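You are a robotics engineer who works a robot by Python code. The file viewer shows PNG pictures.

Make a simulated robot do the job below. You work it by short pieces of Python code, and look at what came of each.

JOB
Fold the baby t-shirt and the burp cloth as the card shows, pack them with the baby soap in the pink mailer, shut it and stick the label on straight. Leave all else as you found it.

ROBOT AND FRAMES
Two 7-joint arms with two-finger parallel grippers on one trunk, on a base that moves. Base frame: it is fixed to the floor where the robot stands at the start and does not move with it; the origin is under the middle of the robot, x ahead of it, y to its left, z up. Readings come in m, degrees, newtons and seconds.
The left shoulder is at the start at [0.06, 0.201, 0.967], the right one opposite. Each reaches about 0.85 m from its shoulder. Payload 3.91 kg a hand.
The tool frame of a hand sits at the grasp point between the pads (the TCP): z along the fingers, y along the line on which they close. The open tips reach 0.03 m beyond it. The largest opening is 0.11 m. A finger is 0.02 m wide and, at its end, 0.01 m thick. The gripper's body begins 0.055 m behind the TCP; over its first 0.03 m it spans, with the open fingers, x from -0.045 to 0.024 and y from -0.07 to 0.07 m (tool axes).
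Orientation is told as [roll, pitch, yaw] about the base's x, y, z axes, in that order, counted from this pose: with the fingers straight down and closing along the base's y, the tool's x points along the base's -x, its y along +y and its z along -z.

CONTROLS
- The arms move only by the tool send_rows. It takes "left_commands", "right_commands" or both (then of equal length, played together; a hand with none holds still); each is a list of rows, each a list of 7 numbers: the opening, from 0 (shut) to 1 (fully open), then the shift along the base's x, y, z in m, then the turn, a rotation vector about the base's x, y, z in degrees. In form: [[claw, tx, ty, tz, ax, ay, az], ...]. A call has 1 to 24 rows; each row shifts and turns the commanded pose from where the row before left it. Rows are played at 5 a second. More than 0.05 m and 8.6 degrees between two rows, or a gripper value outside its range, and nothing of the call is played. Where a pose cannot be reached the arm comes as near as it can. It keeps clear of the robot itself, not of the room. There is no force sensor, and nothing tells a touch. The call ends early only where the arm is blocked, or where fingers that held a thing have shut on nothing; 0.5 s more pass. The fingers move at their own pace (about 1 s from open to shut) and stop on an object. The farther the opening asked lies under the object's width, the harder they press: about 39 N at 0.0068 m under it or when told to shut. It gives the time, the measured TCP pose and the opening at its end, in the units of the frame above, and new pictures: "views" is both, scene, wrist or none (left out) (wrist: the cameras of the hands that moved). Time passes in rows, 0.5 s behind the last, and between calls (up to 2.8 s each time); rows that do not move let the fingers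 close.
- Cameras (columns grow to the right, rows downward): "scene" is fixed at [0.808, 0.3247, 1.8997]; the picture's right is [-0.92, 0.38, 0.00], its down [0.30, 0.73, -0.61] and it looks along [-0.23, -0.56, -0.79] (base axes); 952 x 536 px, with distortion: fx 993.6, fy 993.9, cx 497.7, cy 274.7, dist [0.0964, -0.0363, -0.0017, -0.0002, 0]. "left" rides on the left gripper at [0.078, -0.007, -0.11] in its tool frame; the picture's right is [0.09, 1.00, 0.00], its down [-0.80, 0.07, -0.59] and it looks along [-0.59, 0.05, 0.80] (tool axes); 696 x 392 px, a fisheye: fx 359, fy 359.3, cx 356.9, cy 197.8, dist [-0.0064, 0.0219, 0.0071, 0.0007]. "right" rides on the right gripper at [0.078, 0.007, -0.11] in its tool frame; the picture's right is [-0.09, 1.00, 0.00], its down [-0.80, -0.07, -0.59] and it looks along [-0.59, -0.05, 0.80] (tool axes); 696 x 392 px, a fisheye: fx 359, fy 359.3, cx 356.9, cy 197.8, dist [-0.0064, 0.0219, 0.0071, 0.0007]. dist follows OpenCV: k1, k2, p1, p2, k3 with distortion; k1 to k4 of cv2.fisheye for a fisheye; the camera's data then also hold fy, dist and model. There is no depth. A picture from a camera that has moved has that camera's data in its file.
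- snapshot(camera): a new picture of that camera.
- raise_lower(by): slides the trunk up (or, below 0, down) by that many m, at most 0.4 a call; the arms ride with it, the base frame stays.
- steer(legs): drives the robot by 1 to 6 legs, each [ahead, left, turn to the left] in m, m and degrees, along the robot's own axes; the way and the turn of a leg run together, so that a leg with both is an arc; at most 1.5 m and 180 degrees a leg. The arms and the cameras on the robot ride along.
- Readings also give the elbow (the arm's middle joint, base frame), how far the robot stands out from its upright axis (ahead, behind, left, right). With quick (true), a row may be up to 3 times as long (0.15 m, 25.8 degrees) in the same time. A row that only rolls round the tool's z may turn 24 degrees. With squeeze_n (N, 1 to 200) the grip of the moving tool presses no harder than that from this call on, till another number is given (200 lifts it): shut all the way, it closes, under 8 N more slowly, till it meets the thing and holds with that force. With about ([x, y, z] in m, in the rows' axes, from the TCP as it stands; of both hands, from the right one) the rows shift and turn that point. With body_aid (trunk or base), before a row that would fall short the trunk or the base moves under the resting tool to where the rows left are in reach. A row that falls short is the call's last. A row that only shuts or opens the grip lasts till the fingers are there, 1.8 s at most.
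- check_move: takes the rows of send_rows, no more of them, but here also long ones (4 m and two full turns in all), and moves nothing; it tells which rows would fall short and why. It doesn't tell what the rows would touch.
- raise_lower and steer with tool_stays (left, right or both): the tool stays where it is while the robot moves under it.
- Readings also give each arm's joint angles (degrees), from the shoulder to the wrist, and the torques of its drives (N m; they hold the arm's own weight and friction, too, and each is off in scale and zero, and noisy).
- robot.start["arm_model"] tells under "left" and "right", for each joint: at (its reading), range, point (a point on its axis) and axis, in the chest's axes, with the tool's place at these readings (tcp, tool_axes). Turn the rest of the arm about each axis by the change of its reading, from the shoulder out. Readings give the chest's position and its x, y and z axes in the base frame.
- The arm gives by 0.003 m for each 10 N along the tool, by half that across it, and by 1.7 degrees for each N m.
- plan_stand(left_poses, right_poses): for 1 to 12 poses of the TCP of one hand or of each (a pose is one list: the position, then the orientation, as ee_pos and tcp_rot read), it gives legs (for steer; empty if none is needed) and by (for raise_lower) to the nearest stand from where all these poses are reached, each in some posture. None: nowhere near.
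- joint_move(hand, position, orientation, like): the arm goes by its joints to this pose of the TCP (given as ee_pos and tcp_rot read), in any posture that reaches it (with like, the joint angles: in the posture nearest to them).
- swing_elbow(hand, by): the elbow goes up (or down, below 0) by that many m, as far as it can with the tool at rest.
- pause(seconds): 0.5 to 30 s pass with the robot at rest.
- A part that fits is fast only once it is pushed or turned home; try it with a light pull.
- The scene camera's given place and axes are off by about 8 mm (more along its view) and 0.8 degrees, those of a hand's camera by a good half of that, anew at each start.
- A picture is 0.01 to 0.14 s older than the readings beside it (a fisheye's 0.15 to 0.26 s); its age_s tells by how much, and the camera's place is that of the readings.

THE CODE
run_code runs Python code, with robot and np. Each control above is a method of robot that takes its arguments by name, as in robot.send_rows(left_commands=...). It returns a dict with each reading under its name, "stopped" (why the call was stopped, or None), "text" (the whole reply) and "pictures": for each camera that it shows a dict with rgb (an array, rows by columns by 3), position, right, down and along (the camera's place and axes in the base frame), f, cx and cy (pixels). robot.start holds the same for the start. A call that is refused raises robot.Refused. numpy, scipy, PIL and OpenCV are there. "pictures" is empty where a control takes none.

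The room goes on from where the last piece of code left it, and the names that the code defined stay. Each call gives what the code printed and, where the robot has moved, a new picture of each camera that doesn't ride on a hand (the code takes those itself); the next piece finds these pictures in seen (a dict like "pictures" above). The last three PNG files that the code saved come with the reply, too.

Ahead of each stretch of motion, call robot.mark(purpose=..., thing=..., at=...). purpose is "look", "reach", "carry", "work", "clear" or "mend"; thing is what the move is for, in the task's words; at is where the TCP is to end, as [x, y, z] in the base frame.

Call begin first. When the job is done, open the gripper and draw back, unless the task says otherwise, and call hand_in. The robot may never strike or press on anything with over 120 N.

Request:
begin()

```text
The code runs in /workdir/runs/start0.
time_s: 0.0
left_ee_pos: [0.444, -0.0397, 1.041]
left_tcp_rot: [0.1, 0.0, 0.0]
left_opening: 0.1099
left_joint angles: [-43.2, 36.7, -5.4, 70.4, -12.4, 85.8, 40.8]
left_joint torques: [-3.77, -12.06, 1.66, -6.31, -0.06, 0.1, -0.05]
left_elbow: [0.207, 0.165, 1.269]
right_ee_pos: [0.3061, -0.3797, 1.0105]
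right_tcp_rot: [0.0, 0.0, 0.0]
right_opening: 0.1099
right_joint angles: [19.3, -8.8, 0.8, 106.0, -19.4, 76.9, -15.0]
right_joint torques: [-0.85, -2.98, 1.85, -8.14, 0.08, 0.11, 0.16]
right_elbow: [0.011, -0.3, 1.287]
trunk travel left (down, up): [-0.411, 0.179]
robot x, y, heading: [0.0012, 0.0028, -0.0]
stands out: [0.5, 0.29, 0.3, 0.45]
chest position: [0.0012, -0.0009, 0.967]
chest axes: [[1.0, 0.0, -0.0013], [0.0, 1.0, 0.0009], [0.0013, -0.0009, 1.0]]
at 0 s; pictures: scene
```

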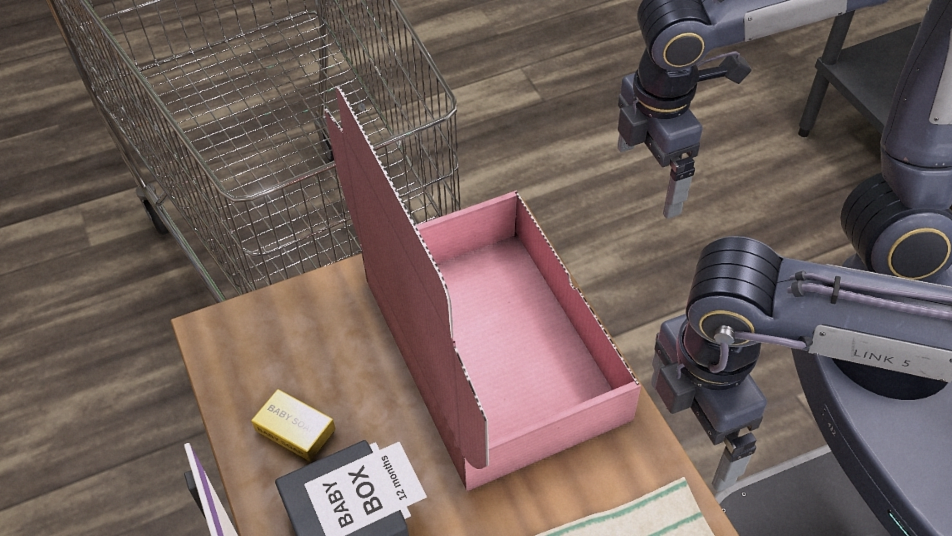

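```python
from PIL import Image
import cv2, json
print(robot.start.keys())
for k,v in robot.start.items():
    if k not in('pictures','text'): print(k,v)
P={}
for c in ['scene','left','right']:
    r=robot.snapshot(camera=c)
    p=r['pictures'][c]; P[c]=p
    print(c,{k:v for k,v in p.items() if k!='rgb'})
    im=Image.fromarray(p['rgb']); im=im.resize((im.width*2,im.height*2),Image.LANCZOS); im.save(f'{c}0.png')
```

```text
dict_keys(['stopped', 'text', 'time_s', 'left_ee_pos', 'left_tcp_rot', 'left_opening', 'left_joint angles', 'left_joint torques', 'left_elbow', 'right_ee_pos', 'right_tcp_rot', 'right_opening', 'right_joint angles', 'right_joint torques', 'right_elbow', 'trunk travel left (down, up)', 'robot x, y, heading', 'stands out', 'chest position', 'chest axes', 'pictures', 'arm_model'])
stopped None
time_s 0.0
left_ee_pos [0.444, -0.0397, 1.041]
left_tcp_rot [0.1, 0.0, 0.0]
left_opening 0.1099
left_joint angles [-43.2, 36.7, -5.4, 70.4, -12.4, 85.8, 40.8]
left_joint torques [-3.77, -12.06, 1.66, -6.31, -0.06, 0.1, -0.05]
left_elbow [0.207, 0.165, 1.269]
right_ee_pos [0.3061, -0.3797, 1.0105]
right_tcp_rot [0.0, 0.0, 0.0]
right_opening 0.1099
right_joint angles [19.3, -8.8, 0.8, 106.0, -19.4, 76.9, -15.0]
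right_joint torques [-0.85, -2.98, 1.85, -8.14, 0.08, 0.11, 0.16]
right_elbow [0.011, -0.3, 1.287]
trunk travel left (down, up) [-0.411, 0.179]
robot x, y, heading [0.0012, 0.0028, -0.0]
stands out [0.5, 0.29, 0.3, 0.45]
chest position [0.0012, -0.0009, 0.967]
chest axes [[1.0, 0.0, -0.0013], [0.0, 1.0, 0.0009], [0.0013, -0.0009, 1.0]]
arm_model {'left': {'at': [-43.24, 36.65, -5.45, 70.45, -12.38, 85.82, 40.82], 'range': [[-129.0, 129.0], [-84.0, 118.0], [-147.0, 147.0], [2.0, 152.0], [-164.0, 164.0], [-115.0, 115.0], [-172.0, 172.0]], 'point': [[0.059, 0.147, -0.151], [0.0588, 0.2023, 0.0001], [0.1027, 0.1913, 0.0908], [0.2054, 0.1657, 0.3025], [0.2807, 0.1007, 0.2954], [0.441, -0.0376, 0.2804], [0.4411, -0.0376, 0.2104]], 'axis': [[-0.0012, 0.3438, 0.9391], [0.6854, 0.6841, -0.2496], [-0.4337, 0.1082, -0.8946], [0.6268, 0.7495, -0.2132], [-0.7552, 0.6517, 0.0709], [0.6534, 0.757, 0.0007], [-0.0019, 0.0008, 1.0]], 'slides': [False, False, False, False, False, False, False], 'tcp': [0.4414, -0.0378, 0.0754], 'tool_axes': [[-1.0, -0.0005, -0.0019], [-0.0005, 1.0, -0.0008], [0.0019, -0.0008, -1.0]]}, 'right': {'at': [19.31, -8.8, 0.84, 106.02, -19.38, 76.91, -15.02], 'range': [[-129.0, 129.0], [-84.0, 118.0], [-147.0, 147.0], [2.0, 152.0], [-164.0, 164.0], [-115.0, 115.0], [-172.0, 172.0]], 'point': [[0.059, -0.1455, -0.1507], [0.0588, -0.2005, 0.0005], [0.044, -0.23, 0.0964], [0.0095, -0.2987, 0.3202], [0.1035, -0.3239, 0.2977], [0.3032, -0.3775, 0.2501], [0.3033, -0.3776, 0.1801]], 'axis': [[0.0012, 0.342, -0.9397], [0.3302, 0.8868, 0.3232], [-0.1456, -0.2904, 0.9458], [0.3164, 0.892, 0.3227], [0.9412, -0.2527, -0.2244], [0.2591, 0.9658, -0.0007], [0.0018, -0.0013, -1.0]], 'slides': [False, False, False, False, False, False, False], 'tcp': [0.3035, -0.3778, 0.0451], 'tool_axes':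 [[-1.0, 0.0, -0.0018], [0.0, 1.0, -0.0013], [0.0018, -0.0013, -1.0]]}}
scene {'position': array([0.808 , 0.3247, 1.8997]), 'right': array([-0.9231,  0.3846,  0.    ]), 'down': array([ 0.3048,  0.7317, -0.6097]), 'along': array([-0.2345, -0.5628, -0.7926]), 'f': 993.6, 'cx': 497.7, 'cy': 274.7, 'fy': 993.9, 'dist': array([ 0.0964, -0.0363, -0.0017, -0.0002,  0.    ]), 'model': 'radial', 'age_s': 0.105}
left {'position': array([ 0.3667, -0.0457,  1.1499]), 'right': array([-8.740e-02,  9.962e-01,  3.000e-04]), 'down': array([0.8022, 0.0702, 0.593 ]), 'along': array([ 0.5907,  0.052 , -0.8052]), 'f': 359.0, 'cx': 356.9, 'cy': 197.8, 'fy': 359.3, 'dist': array([-0.0064,  0.0219,  0.0071,  0.0007]), 'model': 'fisheye', 'age_s': 0.221}
right {'position': array([ 0.228 , -0.3727,  1.1207]), 'right': array([ 8.90e-02,  9.96e-01, -4.00e-04]), 'down': array([ 0.8021, -0.0714,  0.5931]), 'along': array([ 0.5907, -0.053 , -0.8052]), 'f': 359.0, 'cx': 356.9, 'cy': 197.8, 'fy': 359.3, 'dist': array([-0.0064,  0.0219,  0.0071,  0.0007]), 'model': 'fisheye', 'age_s': 0.185}
at 0 s; pictures: scene0.png, left0.png, right0.png
```

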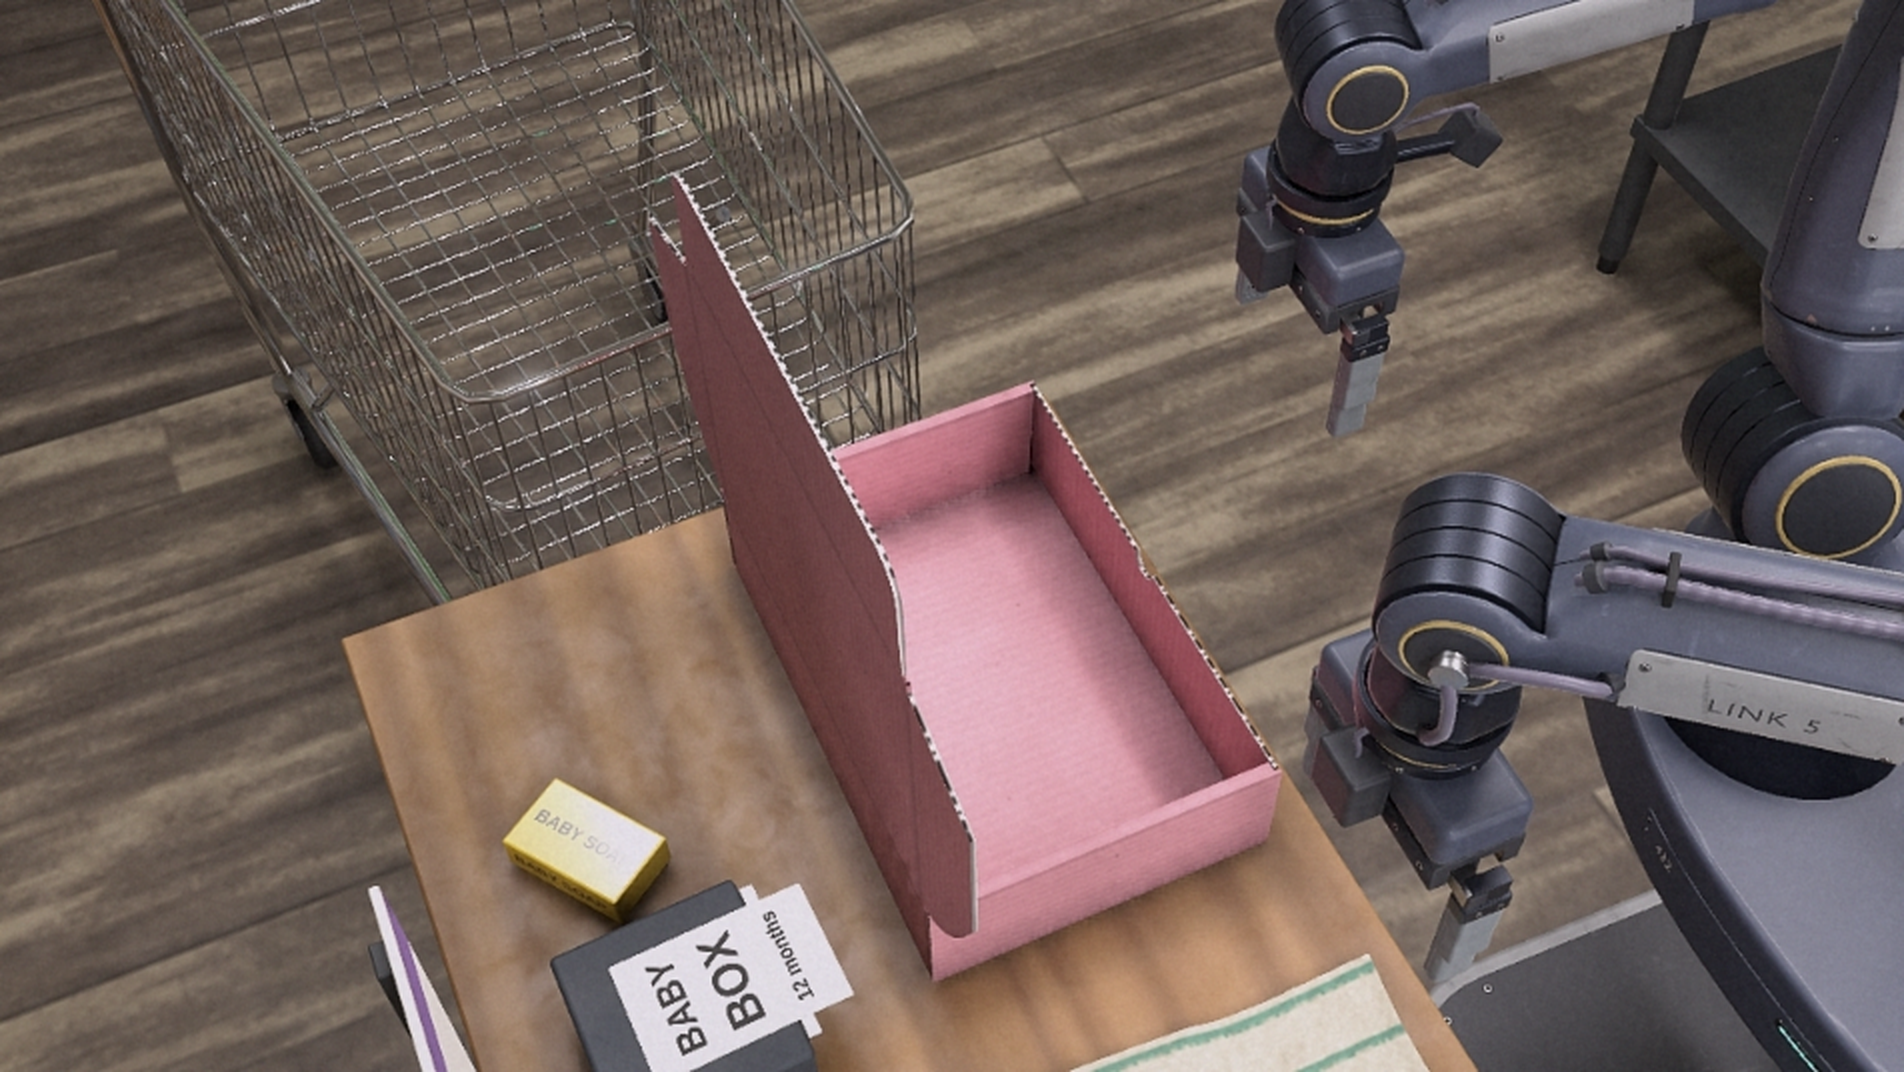

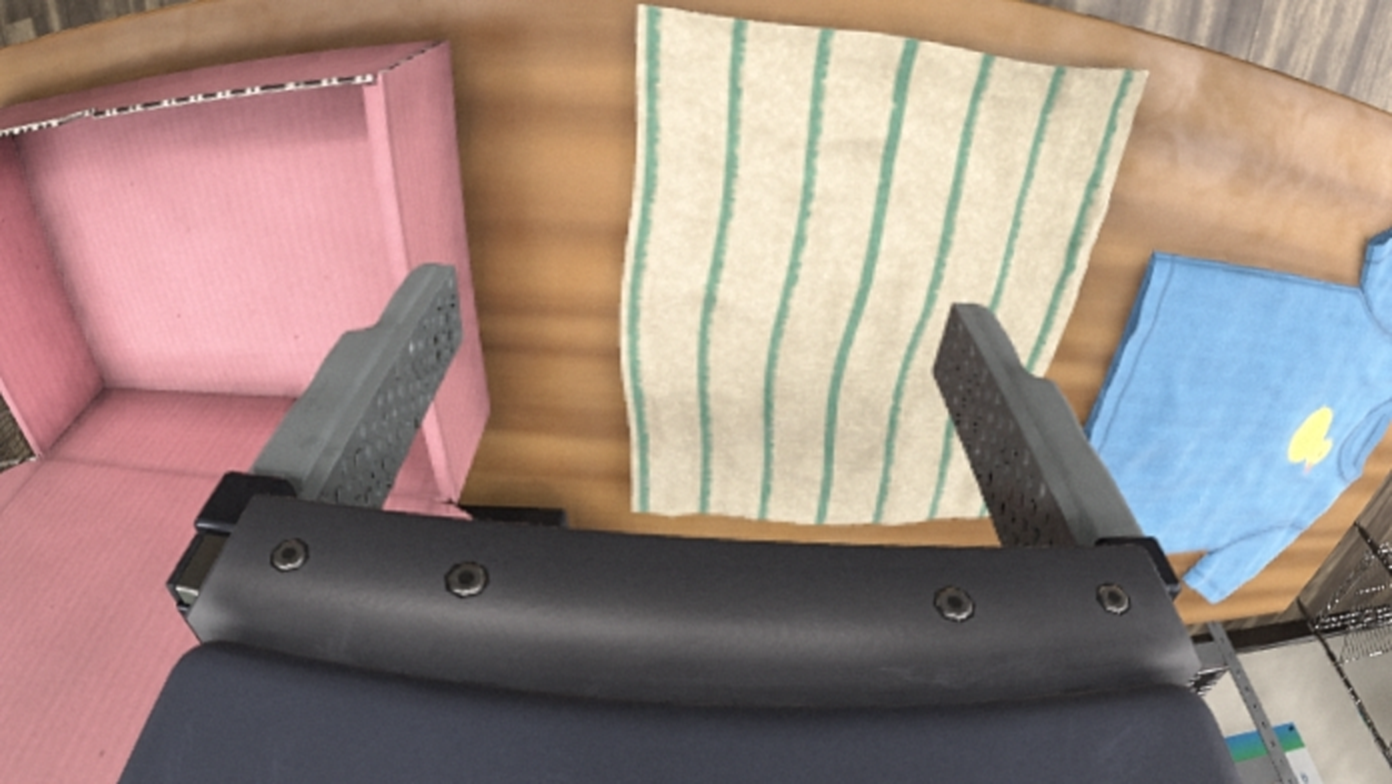

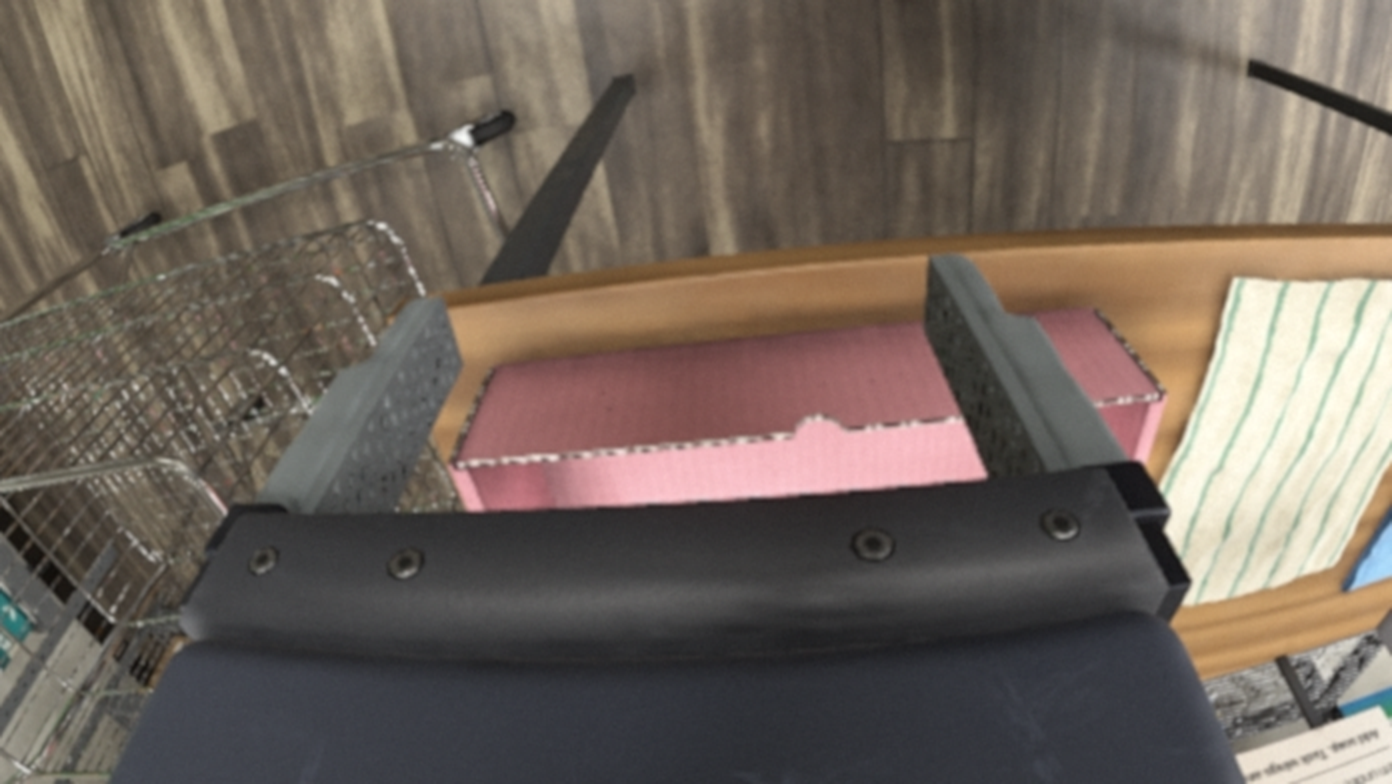

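```python
from scipy.spatial.transform import Rotation as Rot
np.set_printoptions(precision=4,suppress=True,linewidth=150)
def KD(p):
    K=np.array([[p['f'],0,p['cx']],[0,p['fy'],p['cy']],[0,0,1.]]); return K,np.array(p['dist'],float)
def Rm(p): return np.array([p['right'],p['down'],p['along']],float).T
def ray(p,uv):
    K,D=KD(p); a=np.array(uv,float).reshape(-1,1,2)
    if p['model']=='fisheye':
        x=(a[:,0,0]-K[0,2])/K[0,0]; y=(a[:,0,1]-K[1,2])/K[1,1]; rd=np.hypot(x,y)+1e-12; th=rd.copy()
        for _ in range(20):
            f=th*(1+D[0]*th**2+D[1]*th**4+D[2]*th**6+D[3]*th**8)-rd
            df=1+3*D[0]*th**2+5*D[1]*th**4+7*D[2]*th**6+9*D[3]*th**8
            th-=f/df
        d=np.c_[x/rd*np.sin(th),y/rd*np.sin(th),np.cos(th)]
    else:
        n=cv2.undistortPoints(a,K,D).reshape(-1,2); d=np.c_[n,np.ones(len(n))]
    d=d@Rm(p).T; d/=np.linalg.norm(d,axis=1)[:,None]
    return d[0] if np.ndim(uv)==1 else d
def proj(p,X):
    X=np.array(X,float); one=X.ndim==1; X=X.reshape(-1,3)
    c=(X-p['position'])@Rm(p); K,D=KD(p)
    if p['model']=='fisheye':
        r=np.hypot(c[:,0],c[:,1])+1e-12; th=np.arctan2(r,c[:,2]); rd=th*(1+D[0]*th**2+D[1]*th**4+D[2]*th**6+D[3]*th**8)
        u=np.c_[K[0,0]*rd*c[:,0]/r+K[0,2],K[1,1]*rd*c[:,1]/r+K[1,2]]
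    else:
        x=c[:,0]/c[:,2];y=c[:,1]/c[:,2];r2=x*x+y*y
        g=1+D[0]*r2+D[1]*r2**2+D[4]*r2**3
        xd=x*g+2*D[2]*x*y+D[3]*(r2+2*x*x); yd=y*g+D[2]*(r2+2*y*y)+2*D[3]*x*y
        u=np.c_[K[0,0]*xd+K[0,2],K[1,1]*yd+K[1,2]]
    return u[0] if one else u
def onz(p,uv,z):
    d=ray(p,uv); o=np.array(p['position'])
    if d.ndim==1: return o+d*(z-o[2])/d[2]
    return o+d*((z-o[2])/d[:,2])[:,None]
def tri(*obs):
    A=np.zeros((3,3));b=np.zeros(3)
    for p,uv in obs:
        d=ray(p,uv);M=np.eye(3)-np.outer(d,d);A+=M;b+=M@p['position']
    X=np.linalg.solve(A,b)
    return X,[round(float(np.linalg.norm(np.cross(ray(p,uv),X-p['position']))),4) for p,uv in obs]
S,L,R=P['scene'],P['left'],P['right']
h=lambda a,b:(a/2-.25,b/2-.25)
print('cloth NR',tri((S,h(1368,955)),(L,h(638,5)),(R,h(1233,278))))
print('cloth NR LR',tri((L,h(638,5)),(R,h(1233,278))))
print('box NL bottom',tri((S,h(1270,838)),(L,h(450,42)),(R,h(1097,310))))
print('box NL top',tri((S,h(1280,768)),(L,h(378,74)),(R,h(1165,397))))
print('box NR top',tri((S,h(1034,384)),(R,h(452,464))))
print('box FL bottom',tri((S,h(934,980)),(L,h(490,412))))
print('box FL top',tri((S,h(930,917)),(L,h(453,502))))
def ortho(p,z,x0,x1,y0,y1,res=0.001,grid=0.05):
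    xs=np.arange(x1,x0,-res); ys=np.arange(y1,y0,-res)
    Xg,Yg=np.meshgrid(xs,ys,indexing='ij')
    u=proj(p,np.c_[Xg.ravel(),Yg.ravel(),np.full(Xg.size,z)]).reshape(Xg.shape+(2,)).astype(np.float32)
    im=cv2.remap(p['rgb'],u[...,0],u[...,1],cv2.INTER_CUBIC)
    if grid:
        o=im.copy()
        for x in np.arange(np.ceil(x0/grid)*grid,x1,grid):
            r=int(round((x1-x)/res)); cv2.line(o,(0,r),(im.shape[1],r),(255,255,0),1); cv2.putText(im,f'{x:.2f}',(2,r-2),0,0.4,(255,0,0),1);cv2.putText(o,f'{x:.2f}',(2,r-2),0,0.4,(255,0,0),1)
        for y in np.arange(np.ceil(y0/grid)*grid,y1,grid):
            c=int(round((y1-y)/res)); cv2.line(o,(c,0),(c,im.shape[0]),(255,255,0),1); cv2.putText(im,f'{y:.2f}',(c+2,12),0,0.4,(255,0,0),1);cv2.putText(o,f'{y:.2f}',(c+2,12),0,0.4,(255,0,0),1)
        im=cv2.addWeighted(im,0.7,o,0.3,0)
    return im
def save(im,n,s=1):
    im=Image.fromarray(np.ascontiguousarray(im))
    if s!=1: im=im.resize((int(im.width*s),int(im.height*s)),Image.LANCZOS)
    im.save(n)
```

```text
cloth NR (array([ 0.3997, -0.0821,  0.8061]), [0.0034, 0.0044, 0.0032])
cloth NR LR (array([ 0.4025, -0.0792,  0.7996]), [0.0018, 0.0018])
box NL bottom (array([ 0.4179, -0.1744,  0.8054]), [0.0045, 0.0054, 0.0034])
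box NL top (array([ 0.4183, -0.1761,  0.886 ]), [0.0041, 0.0048, 0.002])
box NR top (array([ 0.4291, -0.5141,  0.8867]), [0.0023, 0.0023])
box FL bottom (array([ 0.6424, -0.1643,  0.8089]), [0.0029, 0.0029])
box FL top (array([ 0.6428, -0.1655,  0.888 ]), [0.0022, 0.0022])
at 0 s; pictures: none, as the robot has not moved
```

```python
save(ortho(L,0.803,0.3,1.1,-0.6,0.9),'oL.png')
save(ortho(S,0.803,0.3,1.15,-0.65,0.2),'oS.png')
save(R['rgb'][300:,560:][::-1,::-1],'r.png',6)
print(onz(S,h(343,640),0.803))
```

```text
[ 0.9143 -0.5512  0.803 ]
at 0 s; pictures: oL.png, oS.png, r.png
```

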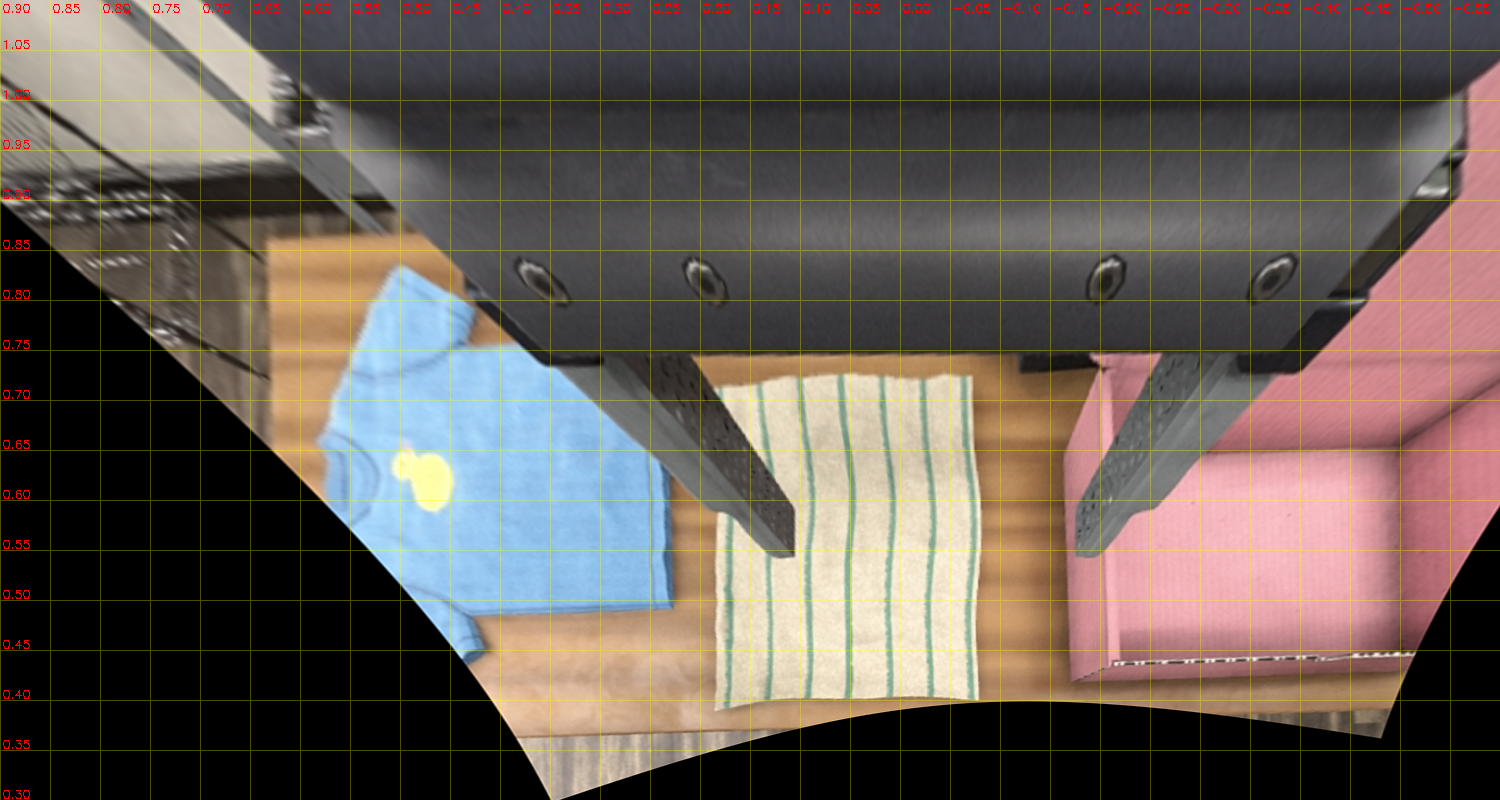

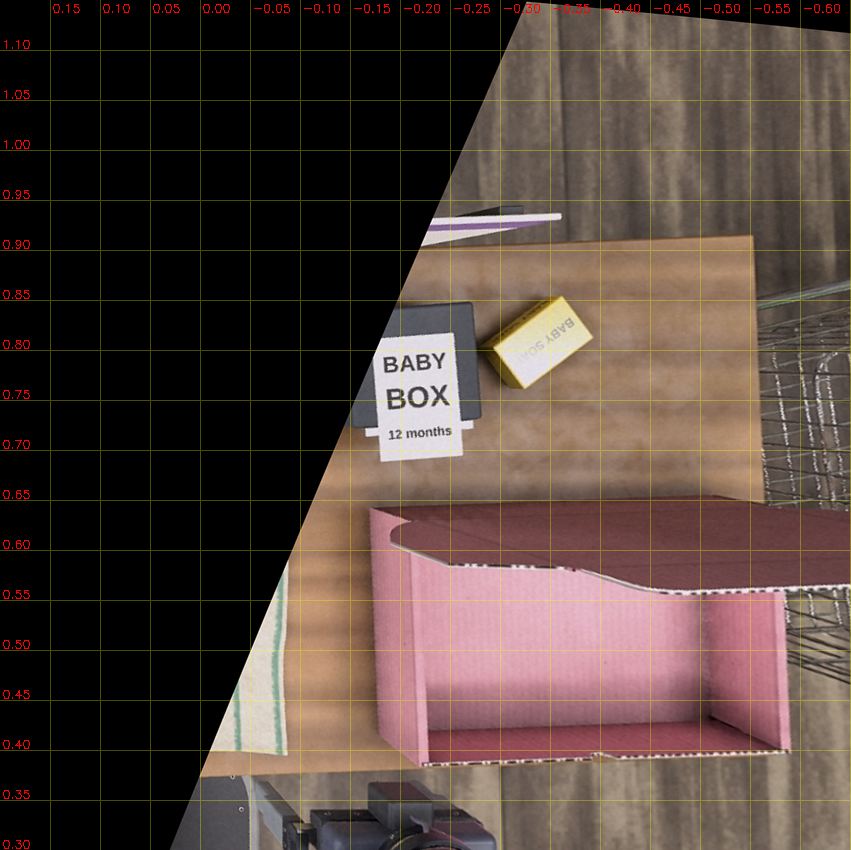

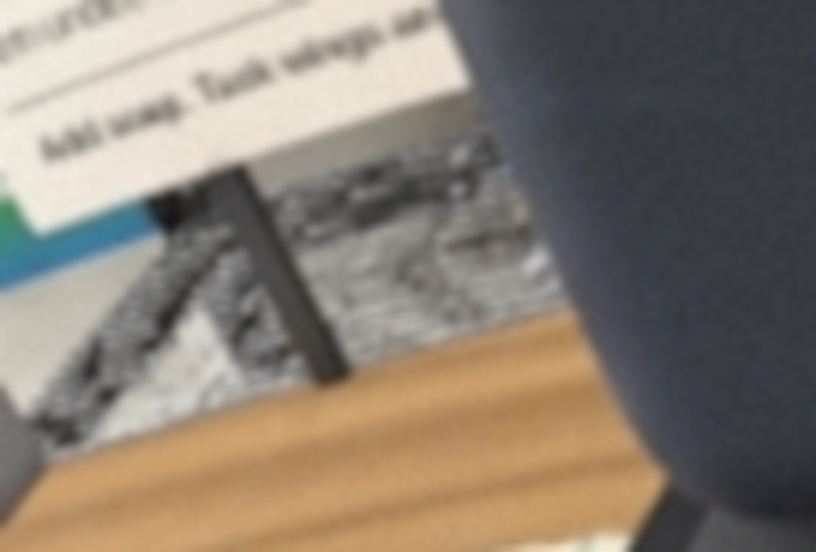

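```python
def onx(p,uv,x):
    d=ray(p,uv); o=np.array(p['position']); return o+d*(x-o[0])/d[0]
for x in (0.86,0.88,0.9,0.92):
    print(x,onx(R,(695-30/6,391-235/6),x),onx(R,(695-335/6,391-380/6),x),onx(S,h(375,888),x),onx(S,h(370,945),x))
R0=np.array([[-1,0,0],[0,1,0],[0,0,-1.]])
def rpy2R(rpy): return Rot.from_euler('xyz',rpy,degrees=True).as_matrix()@R0
def R2rpy(M): return Rot.from_matrix(M@R0.T).as_euler('xyz',degrees=True)
r=robot.check_move(left_commands=[[1,0.10,0.1,0.1,0,-65,0]]); print(r['text'])
```

```text
0.86 [0.86   0.2932 0.9069] [0.86   0.1921 0.8138] [0.86   0.0404 1.4438] [0.86   0.0763 1.4789]
0.88 [0.88   0.3142 0.9001] [0.88   0.21   0.8041] [ 0.88   -0.069   1.2685] [ 0.88   -0.0192  1.317 ]
0.9 [0.9    0.3353 0.8933] [0.9    0.2279 0.7944] [ 0.9    -0.1783  1.0932] [ 0.9    -0.1148  1.1552]
0.92 [0.92   0.3564 0.8866] [0.92   0.2457 0.7847] [ 0.92   -0.2877  0.9178] [ 0.92   -0.2103  0.9933]
every row is in reach
at 0 s; pictures: scene
```

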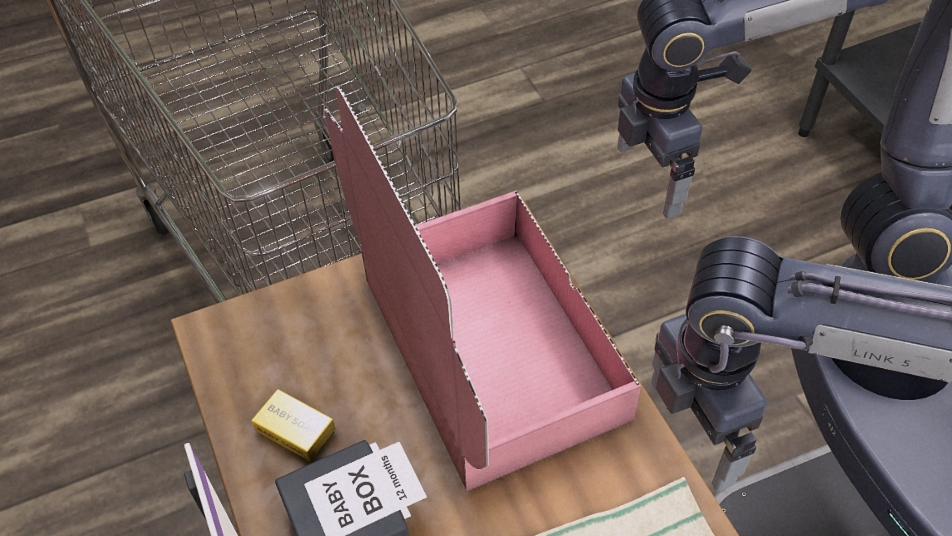

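```python
from scipy.spatial.transform import Slerp
ST={'last':robot.start}
CMD={hd:dict(p=np.array(robot.start[hd+'_ee_pos'],float),R=rpy2R(robot.start[hd+'_tcp_rot']),g=1.0) for hd in('left','right')}
def show(r):
    ST['last']=r
    for hd in('left','right'):
        if hd+'_ee_pos' in r:
            print(hd,'pos',r[hd+'_ee_pos'],'rot',r[hd+'_tcp_rot'],'open',r[hd+'_opening'],'| err mm',np.round((np.array(r[hd+'_ee_pos'])-CMD[hd]['p'])*1000,1),'| q',r.get(hd+'_joint angles'),'tq',r.get(hd+'_joint torques'),'elb',r.get(hd+'_elbow'))
    print('t',r.get('time_s'),'stopped',r.get('stopped'))
def sync(r=None,hands=('left','right')):
    r=r or ST['last']
    for hd in hands:
        CMD[hd]['p']=np.array(r[hd+'_ee_pos'],float); CMD[hd]['R']=rpy2R(r[hd+'_tcp_rot'])
def asR(o): 
    o=np.array(o,float); return o if o.shape==(3,3) else rpy2R(o)
def nrows(a,b,v=0.045,w=8.0):
    d=np.linalg.norm(b[0]-a[0]); an=np.degrees(Rot.from_matrix(b[1]@a[1].T).magnitude())
    return max(1,int(np.ceil(max(d/v,an/w)-1e-6)))
def interp(a,b,n):
    rv=Rot.from_matrix(b[1]@a[1].T).as_rotvec()
    return [(a[0]+(b[0]-a[0])*t,Rot.from_rotvec(rv*t).as_matrix()@a[1],a[2]+(b[2]-a[2])*t) for t in np.arange(1,n+1)/n]
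def cur(hd): return (CMD[hd]['p'].copy(),CMD[hd]['R'].copy(),CMD[hd]['g'])
def plan(hd,wps,start=None):
    # wps: list of dict(p,o,g,v,n)
    a=start or cur(hd); out=[]
    for w in wps:
        b=(np.array(w.get('p',a[0]),float),asR(w['o']) if 'o' in w else a[1],w.get('g',a[2]))
        n=max(w.get('n',1),nrows(a,b,w.get('v',0.045),w.get('w',8.0)))
        out+=interp(a,b,n); a=b
    return out
def plan2(wl,wr):
    a={'left':cur('left'),'right':cur('right')}; out={'left':[],'right':[]}
    for l,r_ in zip(wl,wr):
        b={};n=1
        for hd,w in(('left',l),('right',r_)):
            b[hd]=(np.array(w.get('p',a[hd][0]),float),asR(w['o']) if 'o' in w else a[hd][1],w.get('g',a[hd][2]))
            n=max(n,w.get('n',1),nrows(a[hd],b[hd],w.get('v',0.045),w.get('w',8.0)))
        for hd in b: out[hd]+=interp(a[hd],b[hd],n); a[hd]=b[hd]
    return out['left'],out['right']
def torows(a,poses):
    rows=[]
    for b in poses:
        rows.append([float(np.clip(b[2],0,1))]+[float(x) for x in b[0]-a[0]]+[float(x) for x in Rot.from_matrix(b[1]@a[1].T).as_rotvec(degrees=True)]); a=b
    return rows
def play(left=None,right=None,views='none',**kw):
    n=max(len(left or []),len(right or []))
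    if left and len(left)<n: left=left+[left[-1]]*(n-len(left))
    if right and len(right)<n: right=right+[right[-1]]*(n-len(right))
    k=int(np.ceil(n/24)); step=int(np.ceil(n/k))
    for i in range(0,n,step):
        a={}
        if left: a['left_commands']=torows(cur('left'),left[i:i+step])
        if right: a['right_commands']=torows(cur('right'),right[i:i+step])
        r=robot.send_rows(views=views if i+step>=n else 'none',**a,**kw)
        for hd,ps in(('left',left),('right',right)):
            if ps:
                b=ps[i:i+step][-1]; CMD[hd]=dict(p=b[0].copy(),R=b[1].copy(),g=b[2])
        if r['stopped']:
            print('STOPPED',r['text']); break
    show(r); return r
def chk(left=None,right=None):
    a={}
    n=max(len(left or []),len(right or []))
    idx=np.unique(np.linspace(0,n-1,min(n,24)).round().astype(int))
    if left: a['left_commands']=torows(cur('left'),[left[min(i,len(left)-1)] for i in idx])
    if right: a['right_commands']=torows(cur('right'),[right[min(i,len(right)-1)] for i in idx])
    t=robot.check_move(**a)['text']; print(t); return 'every row is in reach' in t
def snap(c):
    p=robot.snapshot(camera=c)['pictures'][c]; return p
def flip(p): return p['rgb'][::-1,::-1]
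robot.mark(purpose='look',thing='card',at=[0.58,0.12,1.14])
r=play(left=plan('left',[dict(p=[0.58,0.12,1.14],o=[0,-58,0])]))
print(r['text'])
L1=snap('left'); save(flip(L1),'L1.png',2.5)
```

```text
left pos [0.5796, 0.1215, 1.1408] rot [0.0, -57.7, -0.2] open 0.1099 | err mm [-0.4  1.5  0.8] | q [-42.7, 15.4, -20.4, 91.6, -53.8, 33.7, 49.5] tq [-2.78, -7.14, 2.17, -6.74, -0.39, -0.56, -0.07] elb [0.126, 0.256, 1.294]
right pos [0.3062, -0.3792, 1.0106] rot [0.1, 0.1, 0.0] open 0.1099 | err mm [0.1 0.5 0.1] | q [19.3, -8.7, 0.8, 105.9, -19.4, 77.0, -15.0] tq [-0.81, -2.99, 1.78, -8.19, 0.09, 0.14, 0.15] elb [0.012, -0.3, 1.287]
t 2.7 stopped None
time_s: 2.7
left_ee_pos: [0.5796, 0.1215, 1.1408]
left_tcp_rot: [0.0, -57.7, -0.2]
left_opening: 0.1099
left_joint angles: [-42.7, 15.4, -20.4, 91.6, -53.8, 33.7, 49.5]
left_joint torques: [-2.78, -7.14, 2.17, -6.74, -0.39, -0.56, -0.07]
left_elbow: [0.126, 0.256, 1.294]
right_ee_pos: [0.3062, -0.3792, 1.0106]
right_tcp_rot: [0.1, 0.1, 0.0]
right_opening: 0.1099
right_joint angles: [19.3, -8.7, 0.8, 105.9, -19.4, 77.0, -15.0]
right_joint torques: [-0.81, -2.99, 1.78, -8.19, 0.09, 0.14, 0.15]
right_elbow: [0.012, -0.3, 1.287]
left joints allow a turn about the tool's z of: [230.0, -210.0]
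trunk travel left (down, up): [-0.411, 0.179]
robot x, y, heading: [0.0012, 0.0028, -0.0]
stands out: [0.61, 0.29, 0.32, 0.45]
chest position: [0.0011, -0.0005, 0.967]
chest axes: [[1.0, 0.0, -0.0011], [0.0, 1.0, 0.0005], [0.0011, -0.0005, 1.0]]
at 3 s; pictures: scene, L1.png
```

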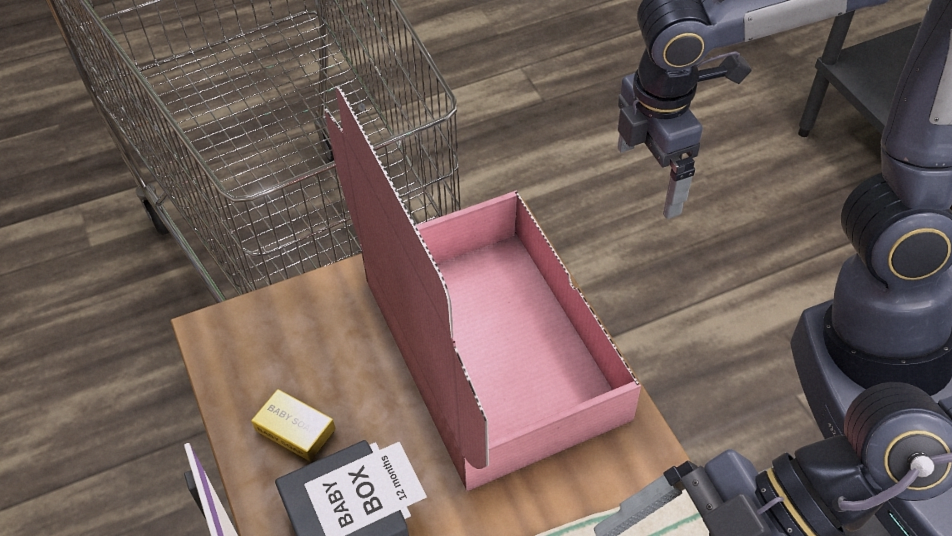

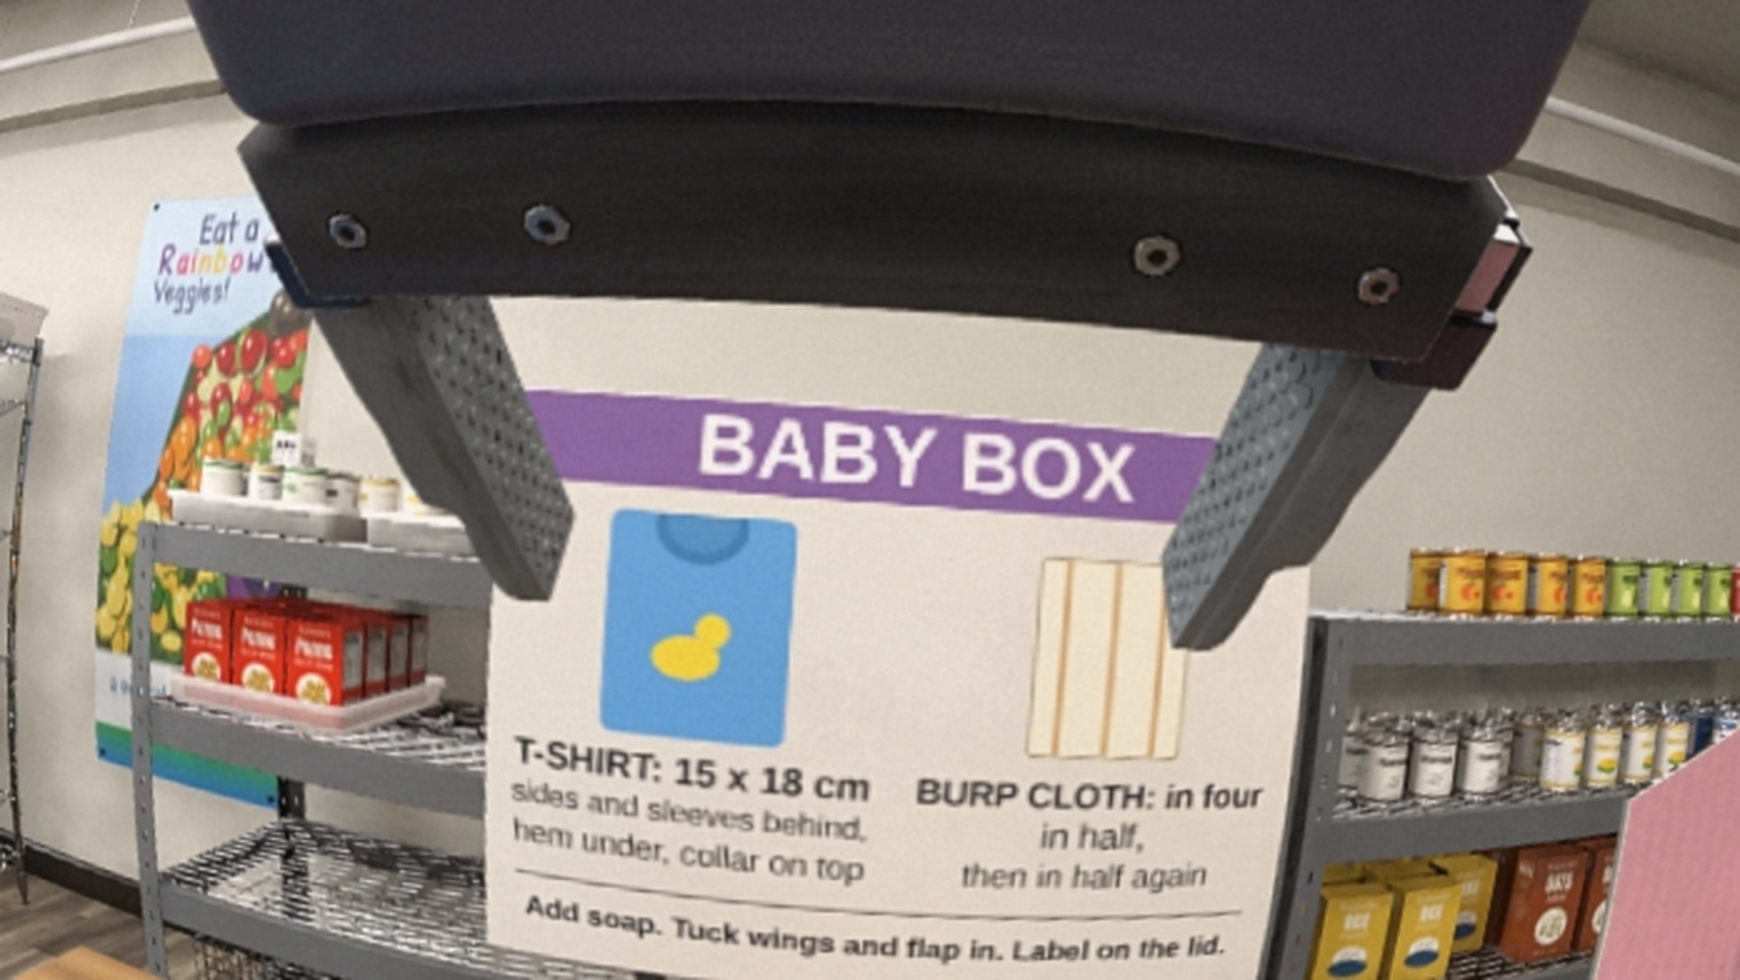

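```python
def uf(a,b,s=2.5): return (695-((a+.5)/s-.5),391-((b+.5)/s-.5))
def avg(c,n=6):
    ps=[snap(c) for _ in range(n)]; p=dict(ps[-1]); p['rgb']=np.mean([q['rgb'].astype(float) for q in ps],0).round().astype(np.uint8); return p
def crop(p,u0,u1,v0,v1,s,name,marks=None,step=20):
    im=cv2.resize(p['rgb'][v0:v1,u0:u1],None,fx=s,fy=s,interpolation=cv2.INTER_CUBIC)
    for u in range((u0//step+1)*step,u1,step):
        x=int((u-u0+.5)*s); cv2.line(im,(x,0),(x,8),(255,255,0),1); cv2.putText(im,str(u),(x-12,20),0,0.4,(255,255,0),1)
    for v in range((v0//step+1)*step,v1,step):
        y=int((v-v0+.5)*s); cv2.line(im,(0,y),(8,y),(255,255,0),1); cv2.putText(im,str(v),(10,y+4),0,0.4,(255,255,0),1)
    if marks is not None:
        for m in marks: cv2.circle(im,(int((m[0]-u0+.5)*s),int((m[1]-v0+.5)*s)),3,(0,255,0),-1)
    save(im,name)
print('wing top outer',tri((S,h(972,838)),(L1,uf(1630,800))))
print('S on x .66',[onx(S,h(*q),0.665) for q in [(972,838),(975,930),(908,685),(890,560),(676,173),(683,258),(652,218)]])
crop(S,300,660,70,510,3,'a.png')
crop(L,520,696,100,320,5,'b.png')
crop(S,230,450,370,536,6,'c.png')
```

```text
wing top outer (array([ 0.6411, -0.1065,  1.0732]), [0.002, 0.002])
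S on x .66 [array([ 0.665 , -0.0434,  1.1972]), array([ 0.665 , -0.0418,  1.12  ]), array([ 0.665 , -0.1135,  1.2102]), array([ 0.665 , -0.1263,  1.2805]), array([ 0.665 , -0.4308,  1.2278]), array([ 0.665, -0.452,  1.151]), array([ 0.665 , -0.525 ,  1.1166])]
at 3 s; pictures: a.png, b.png, c.png
```

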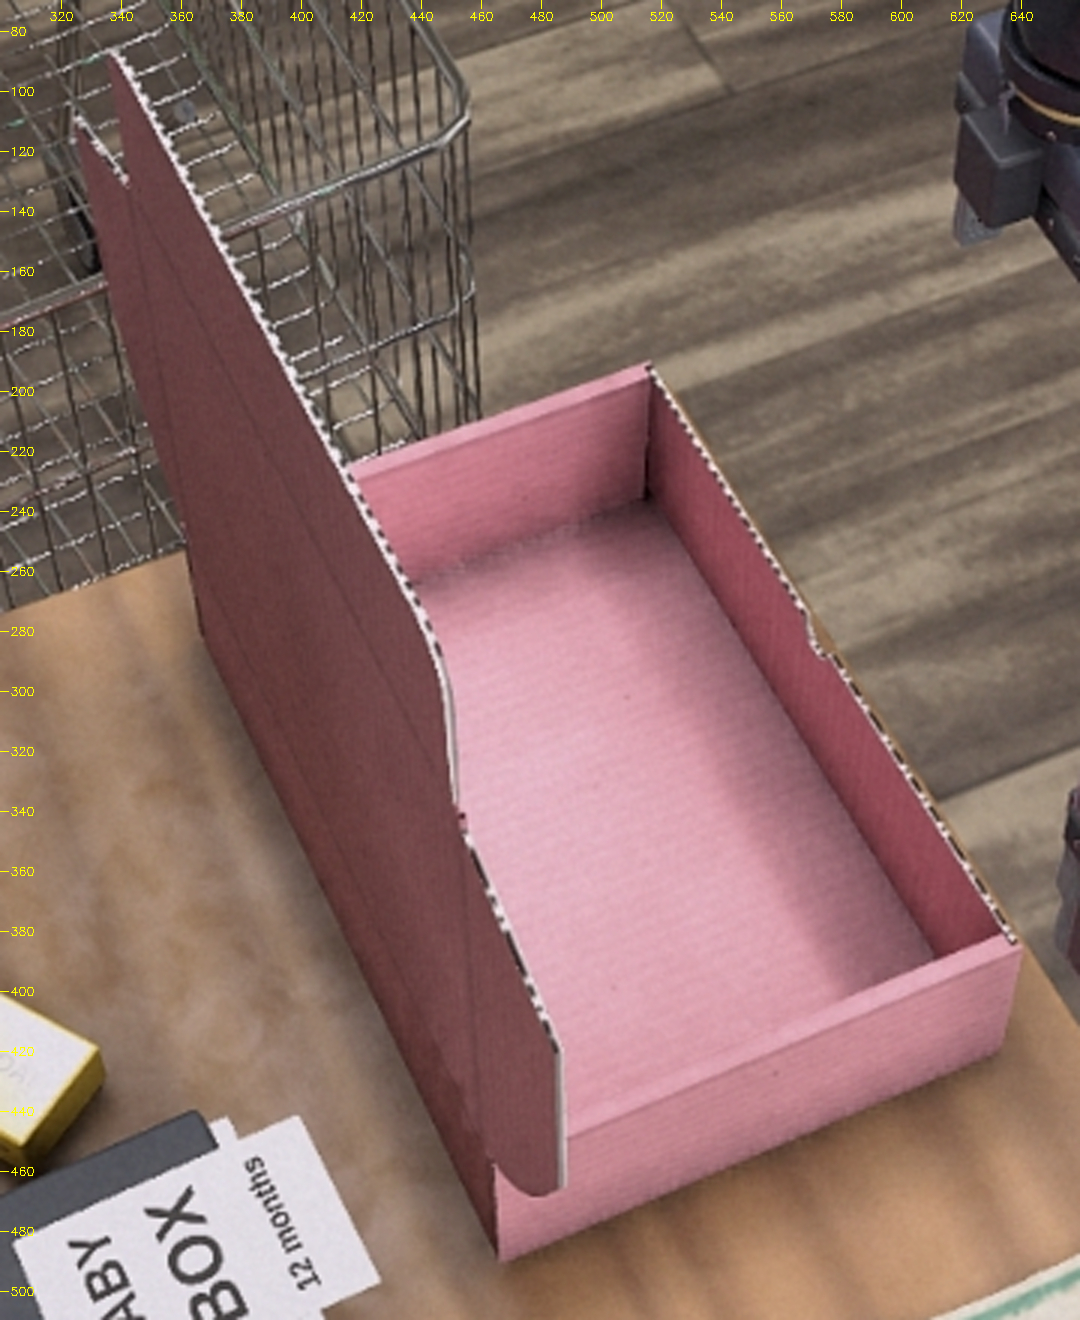

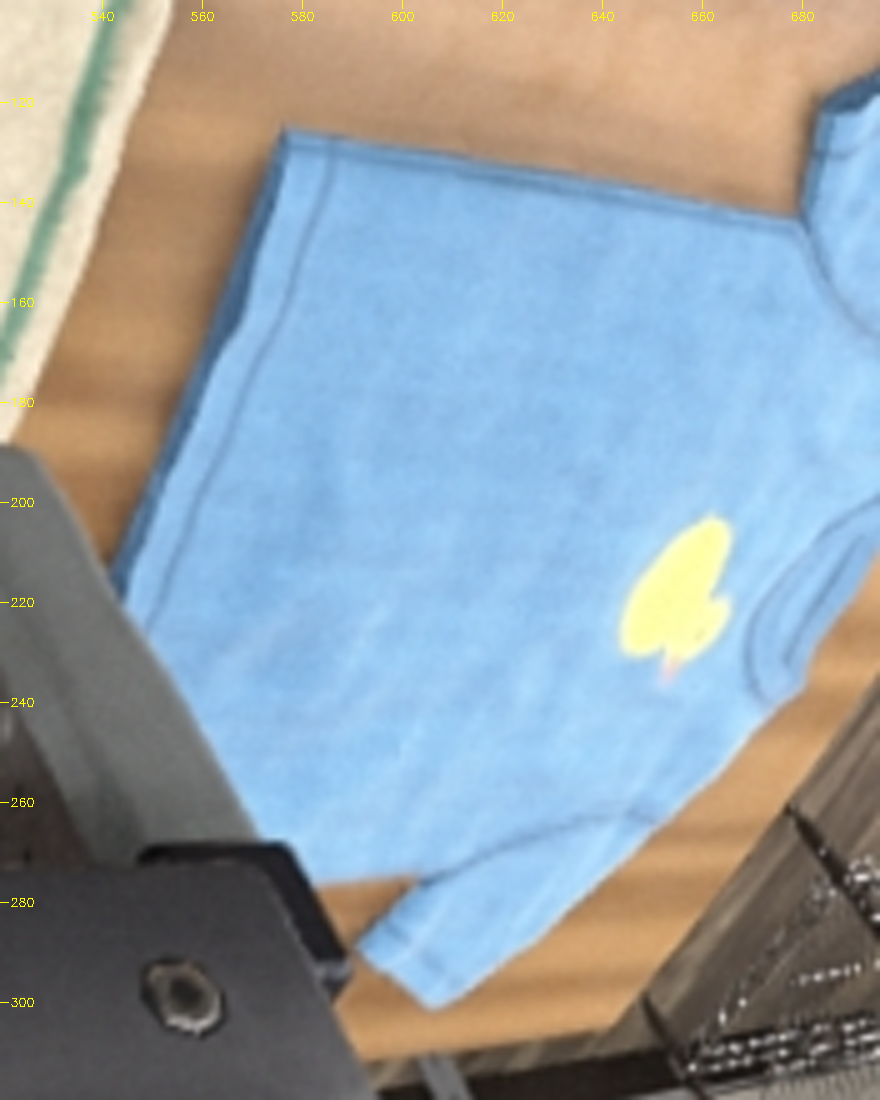

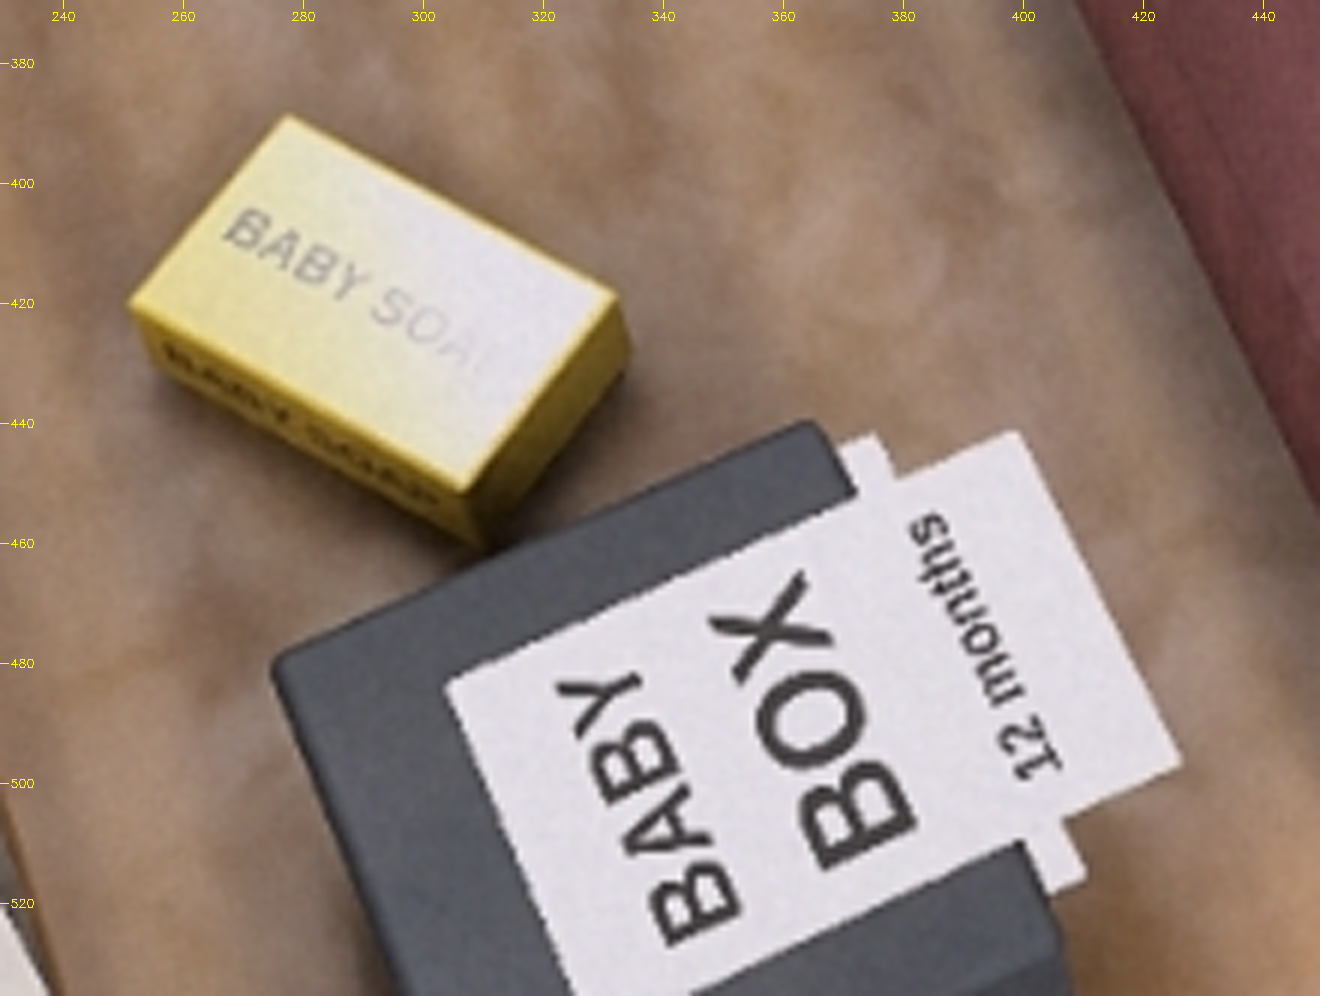

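```python
print('legs',onz(R,h(1250,68),0),onz(R,h(625,76),0))
robot.mark(purpose='reach',thing='baby t-shirt',at=[0.47,0.48,1.02])
r=robot.steer(legs=[[0.0,0.35,0]]); sync(r); show(r); print(r['robot x, y, heading'],r['chest position'])
if not r['stopped']:
    l,rr=plan2([dict(p=[0.49,0.48,1.03],o=[0,-18,0])],[dict(p=[0.49,0.25,1.03],o=[0,-18,0])])
    if chk(l,rr):
        r=play(l,rr)
    L2=avg('left',4); R2=avg('right',4)
    save(flip(L2),'L.png',2); save(flip(R2),'R.png',2)
```

```text
legs [0.4083 0.5748 0.    ] [ 0.4269 -0.5293  0.    ]
left pos [0.5803, 0.4726, 1.1404] rot [0.0, -58.1, -0.4] open 0.1099 | err mm [0. 0. 0.] | q [-43.0, 15.3, -20.6, 92.0, -54.6, 33.3, 50.4] tq [-3.02, -6.69, 1.96, -7.08, -0.45, -0.55, -0.06] elb [0.127, 0.608, 1.294]
right pos [0.3055, -0.0271, 1.0107] rot [0.1, 0.1, -0.2] open 0.1099 | err mm [0. 0. 0.] | q [19.3, -8.7, 0.8, 105.9, -19.3, 77.0, -15.0] tq [-0.85, -2.84, 1.87, -8.29, 0.07, 0.14, 0.17] elb [0.011, 0.053, 1.287]
t 5.3 stopped None
[0.001, 0.3509, -0.2] [0.0017, 0.3526, 0.967]
every row is in reach
left pos [0.4893, 0.4804, 1.0303] rot [0.0, -18.1, 0.0] open 0.1099 | err mm [-0.7  0.4  0.3] | q [-33.9, 17.7, -13.3, 92.2, -23.6, 62.0, 28.1] tq [-3.21, -7.8, 1.97, -6.47, -0.22, -0.24, -0.05] elb [0.147, 0.61, 1.289]
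right pos [0.4895, 0.2497, 1.0299] rot [-0.3, -17.9, -0.1] open 0.1099 | err mm [-0.5 -0.3 -0.1] | q [-9.8, 21.2, 22.3, 90.5, -37.1, 68.0, 40.8] tq [-2.79, -6.38, 2.55, -8.74, -0.03, -0.18, 0.12] elb [0.18, 0.062, 1.2711]
t 8.0 stopped None
at 8 s; pictures: scene, L.png, R.png
```

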